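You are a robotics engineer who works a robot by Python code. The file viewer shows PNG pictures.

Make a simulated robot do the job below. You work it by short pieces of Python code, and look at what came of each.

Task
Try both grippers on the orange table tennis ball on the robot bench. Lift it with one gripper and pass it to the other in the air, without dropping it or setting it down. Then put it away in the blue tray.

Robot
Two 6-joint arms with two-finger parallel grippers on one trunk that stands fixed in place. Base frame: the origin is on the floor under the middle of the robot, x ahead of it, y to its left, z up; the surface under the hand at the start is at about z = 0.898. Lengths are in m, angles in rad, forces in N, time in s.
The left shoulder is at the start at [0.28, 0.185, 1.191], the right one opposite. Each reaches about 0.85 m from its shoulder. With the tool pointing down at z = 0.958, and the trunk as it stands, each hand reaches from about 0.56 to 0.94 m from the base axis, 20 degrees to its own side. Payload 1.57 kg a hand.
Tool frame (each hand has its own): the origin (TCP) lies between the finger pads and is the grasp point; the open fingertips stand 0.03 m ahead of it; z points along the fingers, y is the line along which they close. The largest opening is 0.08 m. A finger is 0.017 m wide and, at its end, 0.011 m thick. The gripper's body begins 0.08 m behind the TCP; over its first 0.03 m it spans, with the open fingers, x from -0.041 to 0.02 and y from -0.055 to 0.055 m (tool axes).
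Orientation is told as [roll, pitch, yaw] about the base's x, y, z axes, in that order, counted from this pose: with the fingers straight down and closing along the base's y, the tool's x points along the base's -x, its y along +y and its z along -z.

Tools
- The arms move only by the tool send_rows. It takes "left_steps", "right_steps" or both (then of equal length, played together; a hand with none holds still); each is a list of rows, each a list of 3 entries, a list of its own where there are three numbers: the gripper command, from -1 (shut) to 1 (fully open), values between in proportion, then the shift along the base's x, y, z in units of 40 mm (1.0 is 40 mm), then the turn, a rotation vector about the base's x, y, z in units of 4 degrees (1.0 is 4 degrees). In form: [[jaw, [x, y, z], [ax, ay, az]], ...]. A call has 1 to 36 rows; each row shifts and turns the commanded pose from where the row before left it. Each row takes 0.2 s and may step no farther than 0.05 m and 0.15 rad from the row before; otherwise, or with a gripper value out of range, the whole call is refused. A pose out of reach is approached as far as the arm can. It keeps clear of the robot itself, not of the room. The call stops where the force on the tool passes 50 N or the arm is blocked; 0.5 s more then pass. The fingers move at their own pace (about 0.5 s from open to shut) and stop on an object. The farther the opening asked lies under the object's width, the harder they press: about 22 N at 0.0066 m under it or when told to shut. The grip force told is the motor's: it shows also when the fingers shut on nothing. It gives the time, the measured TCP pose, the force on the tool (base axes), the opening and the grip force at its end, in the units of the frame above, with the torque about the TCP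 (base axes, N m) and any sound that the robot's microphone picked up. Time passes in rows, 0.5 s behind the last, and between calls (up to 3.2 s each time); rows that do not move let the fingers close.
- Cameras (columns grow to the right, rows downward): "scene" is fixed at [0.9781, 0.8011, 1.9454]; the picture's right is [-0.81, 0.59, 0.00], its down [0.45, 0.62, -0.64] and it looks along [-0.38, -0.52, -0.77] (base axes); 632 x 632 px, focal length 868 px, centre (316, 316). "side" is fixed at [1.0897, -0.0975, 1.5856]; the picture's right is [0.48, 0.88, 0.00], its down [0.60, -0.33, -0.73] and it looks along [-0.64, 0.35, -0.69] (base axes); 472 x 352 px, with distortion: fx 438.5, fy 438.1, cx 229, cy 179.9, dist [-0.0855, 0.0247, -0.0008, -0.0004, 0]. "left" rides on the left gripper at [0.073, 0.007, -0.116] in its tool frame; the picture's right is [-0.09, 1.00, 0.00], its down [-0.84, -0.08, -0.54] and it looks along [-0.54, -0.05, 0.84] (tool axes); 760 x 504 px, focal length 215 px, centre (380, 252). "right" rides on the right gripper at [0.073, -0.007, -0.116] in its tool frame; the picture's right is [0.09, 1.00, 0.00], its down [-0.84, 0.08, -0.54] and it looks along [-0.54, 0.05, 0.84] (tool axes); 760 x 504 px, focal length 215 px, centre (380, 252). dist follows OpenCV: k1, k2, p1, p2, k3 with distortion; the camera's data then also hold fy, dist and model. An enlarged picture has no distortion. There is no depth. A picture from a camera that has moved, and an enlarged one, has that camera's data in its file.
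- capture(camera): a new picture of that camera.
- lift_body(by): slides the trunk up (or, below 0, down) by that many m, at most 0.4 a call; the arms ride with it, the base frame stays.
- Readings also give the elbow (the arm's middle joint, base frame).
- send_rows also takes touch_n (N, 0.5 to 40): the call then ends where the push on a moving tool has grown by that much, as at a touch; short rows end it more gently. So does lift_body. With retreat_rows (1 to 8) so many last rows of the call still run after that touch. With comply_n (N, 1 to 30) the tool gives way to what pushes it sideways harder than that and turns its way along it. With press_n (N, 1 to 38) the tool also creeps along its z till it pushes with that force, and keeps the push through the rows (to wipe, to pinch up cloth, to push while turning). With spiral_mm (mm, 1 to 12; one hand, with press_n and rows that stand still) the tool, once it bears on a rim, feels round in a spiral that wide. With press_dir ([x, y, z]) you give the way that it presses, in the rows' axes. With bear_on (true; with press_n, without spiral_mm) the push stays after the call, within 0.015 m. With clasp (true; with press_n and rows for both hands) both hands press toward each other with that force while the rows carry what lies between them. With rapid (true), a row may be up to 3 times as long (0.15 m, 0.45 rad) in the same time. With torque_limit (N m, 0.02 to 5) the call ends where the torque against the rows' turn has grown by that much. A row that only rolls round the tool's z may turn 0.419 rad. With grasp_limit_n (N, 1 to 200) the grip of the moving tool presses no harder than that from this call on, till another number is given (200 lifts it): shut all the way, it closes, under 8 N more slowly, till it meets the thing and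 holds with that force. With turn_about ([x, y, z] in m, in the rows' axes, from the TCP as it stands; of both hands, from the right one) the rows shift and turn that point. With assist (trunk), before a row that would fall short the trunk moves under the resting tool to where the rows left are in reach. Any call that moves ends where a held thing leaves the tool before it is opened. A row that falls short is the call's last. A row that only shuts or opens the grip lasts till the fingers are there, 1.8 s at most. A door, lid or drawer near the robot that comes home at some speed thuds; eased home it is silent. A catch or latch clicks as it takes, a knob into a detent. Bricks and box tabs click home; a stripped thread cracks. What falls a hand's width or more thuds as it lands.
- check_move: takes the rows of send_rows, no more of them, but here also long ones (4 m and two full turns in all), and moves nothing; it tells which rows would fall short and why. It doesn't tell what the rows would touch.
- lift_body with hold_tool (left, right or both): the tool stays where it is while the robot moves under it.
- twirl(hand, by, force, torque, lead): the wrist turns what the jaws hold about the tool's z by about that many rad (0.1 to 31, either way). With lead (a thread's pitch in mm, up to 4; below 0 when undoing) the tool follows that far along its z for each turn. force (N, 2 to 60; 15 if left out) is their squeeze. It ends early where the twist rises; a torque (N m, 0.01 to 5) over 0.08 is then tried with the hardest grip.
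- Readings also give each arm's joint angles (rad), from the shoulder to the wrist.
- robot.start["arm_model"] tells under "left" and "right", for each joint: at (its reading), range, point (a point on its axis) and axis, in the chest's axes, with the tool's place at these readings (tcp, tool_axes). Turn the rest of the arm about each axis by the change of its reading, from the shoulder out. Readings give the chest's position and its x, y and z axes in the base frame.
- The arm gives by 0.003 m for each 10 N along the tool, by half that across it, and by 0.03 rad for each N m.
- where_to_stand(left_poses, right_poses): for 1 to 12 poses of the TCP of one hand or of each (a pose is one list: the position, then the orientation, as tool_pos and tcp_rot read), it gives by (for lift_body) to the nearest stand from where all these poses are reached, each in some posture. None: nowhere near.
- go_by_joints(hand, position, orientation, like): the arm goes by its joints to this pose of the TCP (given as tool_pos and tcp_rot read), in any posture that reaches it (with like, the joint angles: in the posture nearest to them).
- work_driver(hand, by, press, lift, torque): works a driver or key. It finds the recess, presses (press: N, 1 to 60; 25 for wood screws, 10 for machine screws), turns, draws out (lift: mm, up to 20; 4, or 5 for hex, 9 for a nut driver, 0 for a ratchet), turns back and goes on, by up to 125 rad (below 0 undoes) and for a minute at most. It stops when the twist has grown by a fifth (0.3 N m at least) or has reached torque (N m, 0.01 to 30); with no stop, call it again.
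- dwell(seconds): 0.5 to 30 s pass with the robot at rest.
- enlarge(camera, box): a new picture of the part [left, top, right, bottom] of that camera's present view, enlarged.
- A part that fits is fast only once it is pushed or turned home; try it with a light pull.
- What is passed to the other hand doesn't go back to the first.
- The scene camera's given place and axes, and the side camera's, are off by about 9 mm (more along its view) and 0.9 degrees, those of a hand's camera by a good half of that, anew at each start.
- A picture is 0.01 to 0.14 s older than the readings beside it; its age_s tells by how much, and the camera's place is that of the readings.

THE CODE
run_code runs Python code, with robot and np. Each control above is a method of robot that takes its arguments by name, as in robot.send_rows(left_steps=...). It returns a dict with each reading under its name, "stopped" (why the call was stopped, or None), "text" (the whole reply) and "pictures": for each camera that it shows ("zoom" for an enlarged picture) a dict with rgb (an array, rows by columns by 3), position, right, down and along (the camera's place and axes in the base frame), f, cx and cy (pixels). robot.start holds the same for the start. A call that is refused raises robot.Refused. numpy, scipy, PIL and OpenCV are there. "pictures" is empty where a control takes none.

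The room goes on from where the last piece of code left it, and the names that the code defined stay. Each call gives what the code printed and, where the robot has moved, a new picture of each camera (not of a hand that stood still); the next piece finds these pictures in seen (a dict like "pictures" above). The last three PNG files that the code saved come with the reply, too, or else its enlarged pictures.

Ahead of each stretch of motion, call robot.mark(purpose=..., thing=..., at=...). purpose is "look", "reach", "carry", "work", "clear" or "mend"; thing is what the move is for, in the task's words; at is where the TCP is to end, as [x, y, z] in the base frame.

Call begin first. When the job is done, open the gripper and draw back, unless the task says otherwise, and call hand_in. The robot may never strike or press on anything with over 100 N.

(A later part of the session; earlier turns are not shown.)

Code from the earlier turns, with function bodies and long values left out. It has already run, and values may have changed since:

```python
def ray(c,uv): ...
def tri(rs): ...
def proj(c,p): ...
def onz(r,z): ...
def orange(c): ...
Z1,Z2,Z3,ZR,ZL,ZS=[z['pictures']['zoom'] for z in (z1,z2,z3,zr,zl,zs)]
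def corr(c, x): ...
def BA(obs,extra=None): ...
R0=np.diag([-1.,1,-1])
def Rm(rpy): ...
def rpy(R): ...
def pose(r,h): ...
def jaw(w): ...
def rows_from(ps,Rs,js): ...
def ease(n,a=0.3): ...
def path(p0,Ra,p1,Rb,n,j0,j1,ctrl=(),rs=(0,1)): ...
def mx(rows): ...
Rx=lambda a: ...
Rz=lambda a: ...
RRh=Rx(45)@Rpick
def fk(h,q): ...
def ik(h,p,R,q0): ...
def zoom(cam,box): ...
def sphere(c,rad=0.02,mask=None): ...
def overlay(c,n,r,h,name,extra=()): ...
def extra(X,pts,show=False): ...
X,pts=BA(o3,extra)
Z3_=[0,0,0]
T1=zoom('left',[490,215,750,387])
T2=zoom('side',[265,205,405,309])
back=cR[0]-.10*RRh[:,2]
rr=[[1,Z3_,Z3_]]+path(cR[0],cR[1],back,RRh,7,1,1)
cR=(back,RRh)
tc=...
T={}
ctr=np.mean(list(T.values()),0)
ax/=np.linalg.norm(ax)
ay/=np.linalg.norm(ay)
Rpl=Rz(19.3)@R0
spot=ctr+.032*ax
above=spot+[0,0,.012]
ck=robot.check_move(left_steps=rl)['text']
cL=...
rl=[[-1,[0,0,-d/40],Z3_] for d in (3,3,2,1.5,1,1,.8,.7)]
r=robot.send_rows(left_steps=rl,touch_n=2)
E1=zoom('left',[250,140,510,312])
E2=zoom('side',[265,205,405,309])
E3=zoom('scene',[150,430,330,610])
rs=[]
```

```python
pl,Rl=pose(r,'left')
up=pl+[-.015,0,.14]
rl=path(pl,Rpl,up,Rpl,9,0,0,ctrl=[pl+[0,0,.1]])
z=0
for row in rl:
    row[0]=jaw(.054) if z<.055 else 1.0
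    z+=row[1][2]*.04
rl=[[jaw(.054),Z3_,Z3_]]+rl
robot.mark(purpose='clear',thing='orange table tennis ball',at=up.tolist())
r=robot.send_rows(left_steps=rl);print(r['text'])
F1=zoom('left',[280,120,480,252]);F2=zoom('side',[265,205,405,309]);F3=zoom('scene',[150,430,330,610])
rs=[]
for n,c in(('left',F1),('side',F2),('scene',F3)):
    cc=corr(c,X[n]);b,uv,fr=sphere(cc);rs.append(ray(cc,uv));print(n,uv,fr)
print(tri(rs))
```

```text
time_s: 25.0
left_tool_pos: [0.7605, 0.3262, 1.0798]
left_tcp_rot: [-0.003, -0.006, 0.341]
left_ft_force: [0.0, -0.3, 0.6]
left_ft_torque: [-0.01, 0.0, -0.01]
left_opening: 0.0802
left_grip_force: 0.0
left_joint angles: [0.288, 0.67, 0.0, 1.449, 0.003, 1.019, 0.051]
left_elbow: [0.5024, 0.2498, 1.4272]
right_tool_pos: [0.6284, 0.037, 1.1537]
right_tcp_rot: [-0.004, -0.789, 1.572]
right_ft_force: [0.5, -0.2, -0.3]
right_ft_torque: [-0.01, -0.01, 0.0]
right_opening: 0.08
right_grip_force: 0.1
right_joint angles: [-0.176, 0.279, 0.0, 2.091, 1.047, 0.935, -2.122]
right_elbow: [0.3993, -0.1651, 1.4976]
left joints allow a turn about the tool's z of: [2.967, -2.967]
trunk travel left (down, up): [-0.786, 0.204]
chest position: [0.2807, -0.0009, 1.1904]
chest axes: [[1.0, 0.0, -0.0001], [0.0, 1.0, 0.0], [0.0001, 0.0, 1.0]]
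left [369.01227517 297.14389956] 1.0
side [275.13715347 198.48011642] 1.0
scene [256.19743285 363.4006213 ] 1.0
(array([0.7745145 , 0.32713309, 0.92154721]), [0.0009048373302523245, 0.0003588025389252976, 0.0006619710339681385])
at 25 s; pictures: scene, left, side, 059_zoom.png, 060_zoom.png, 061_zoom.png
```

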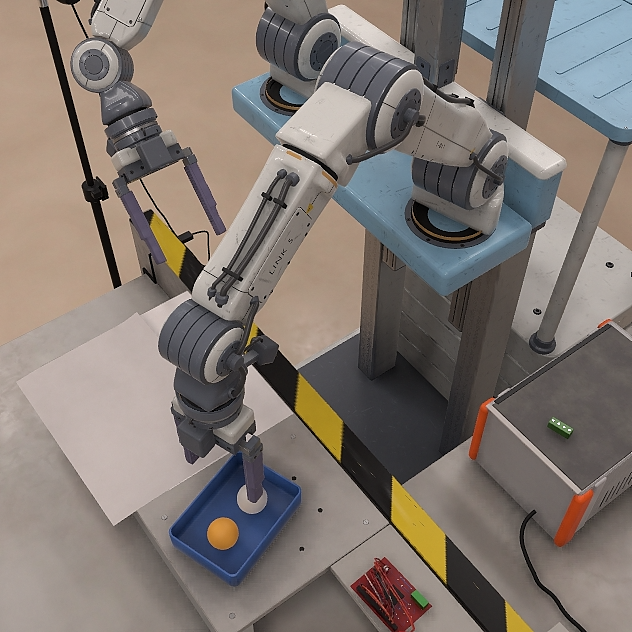

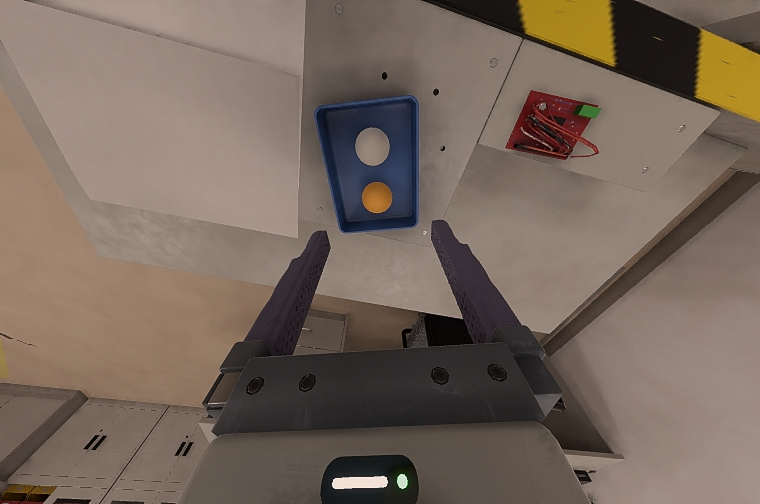

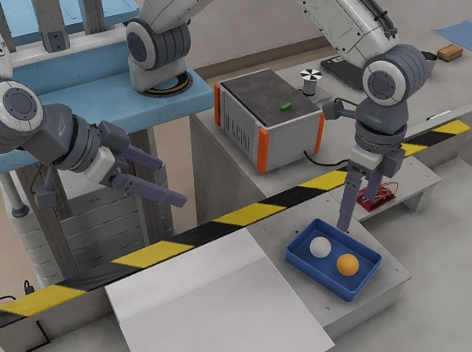

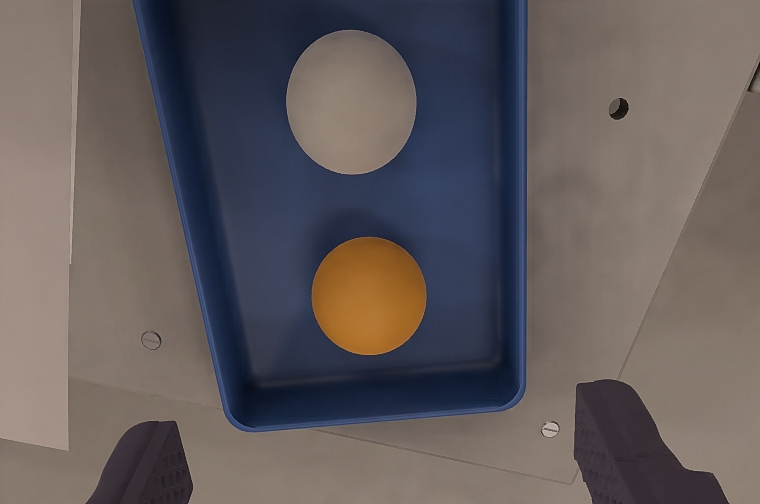

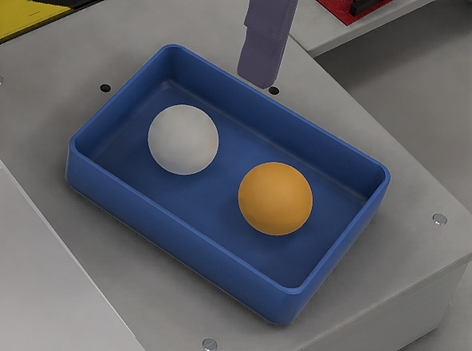

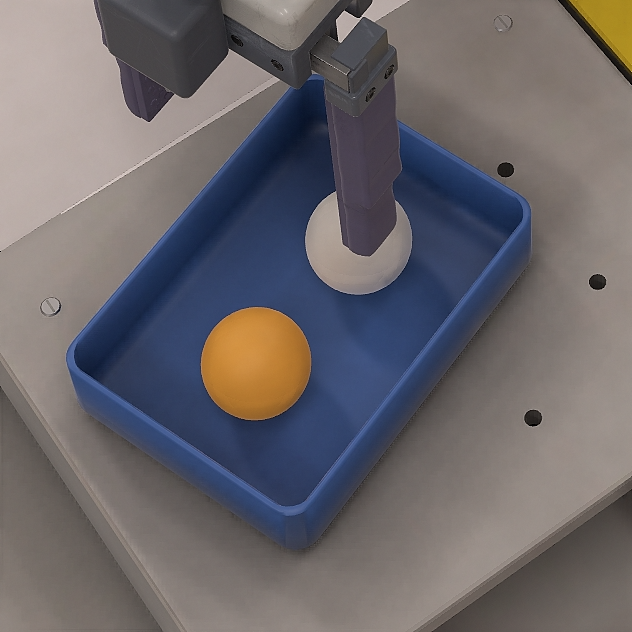

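Request:
hand_in()

```text
Handed in.
```

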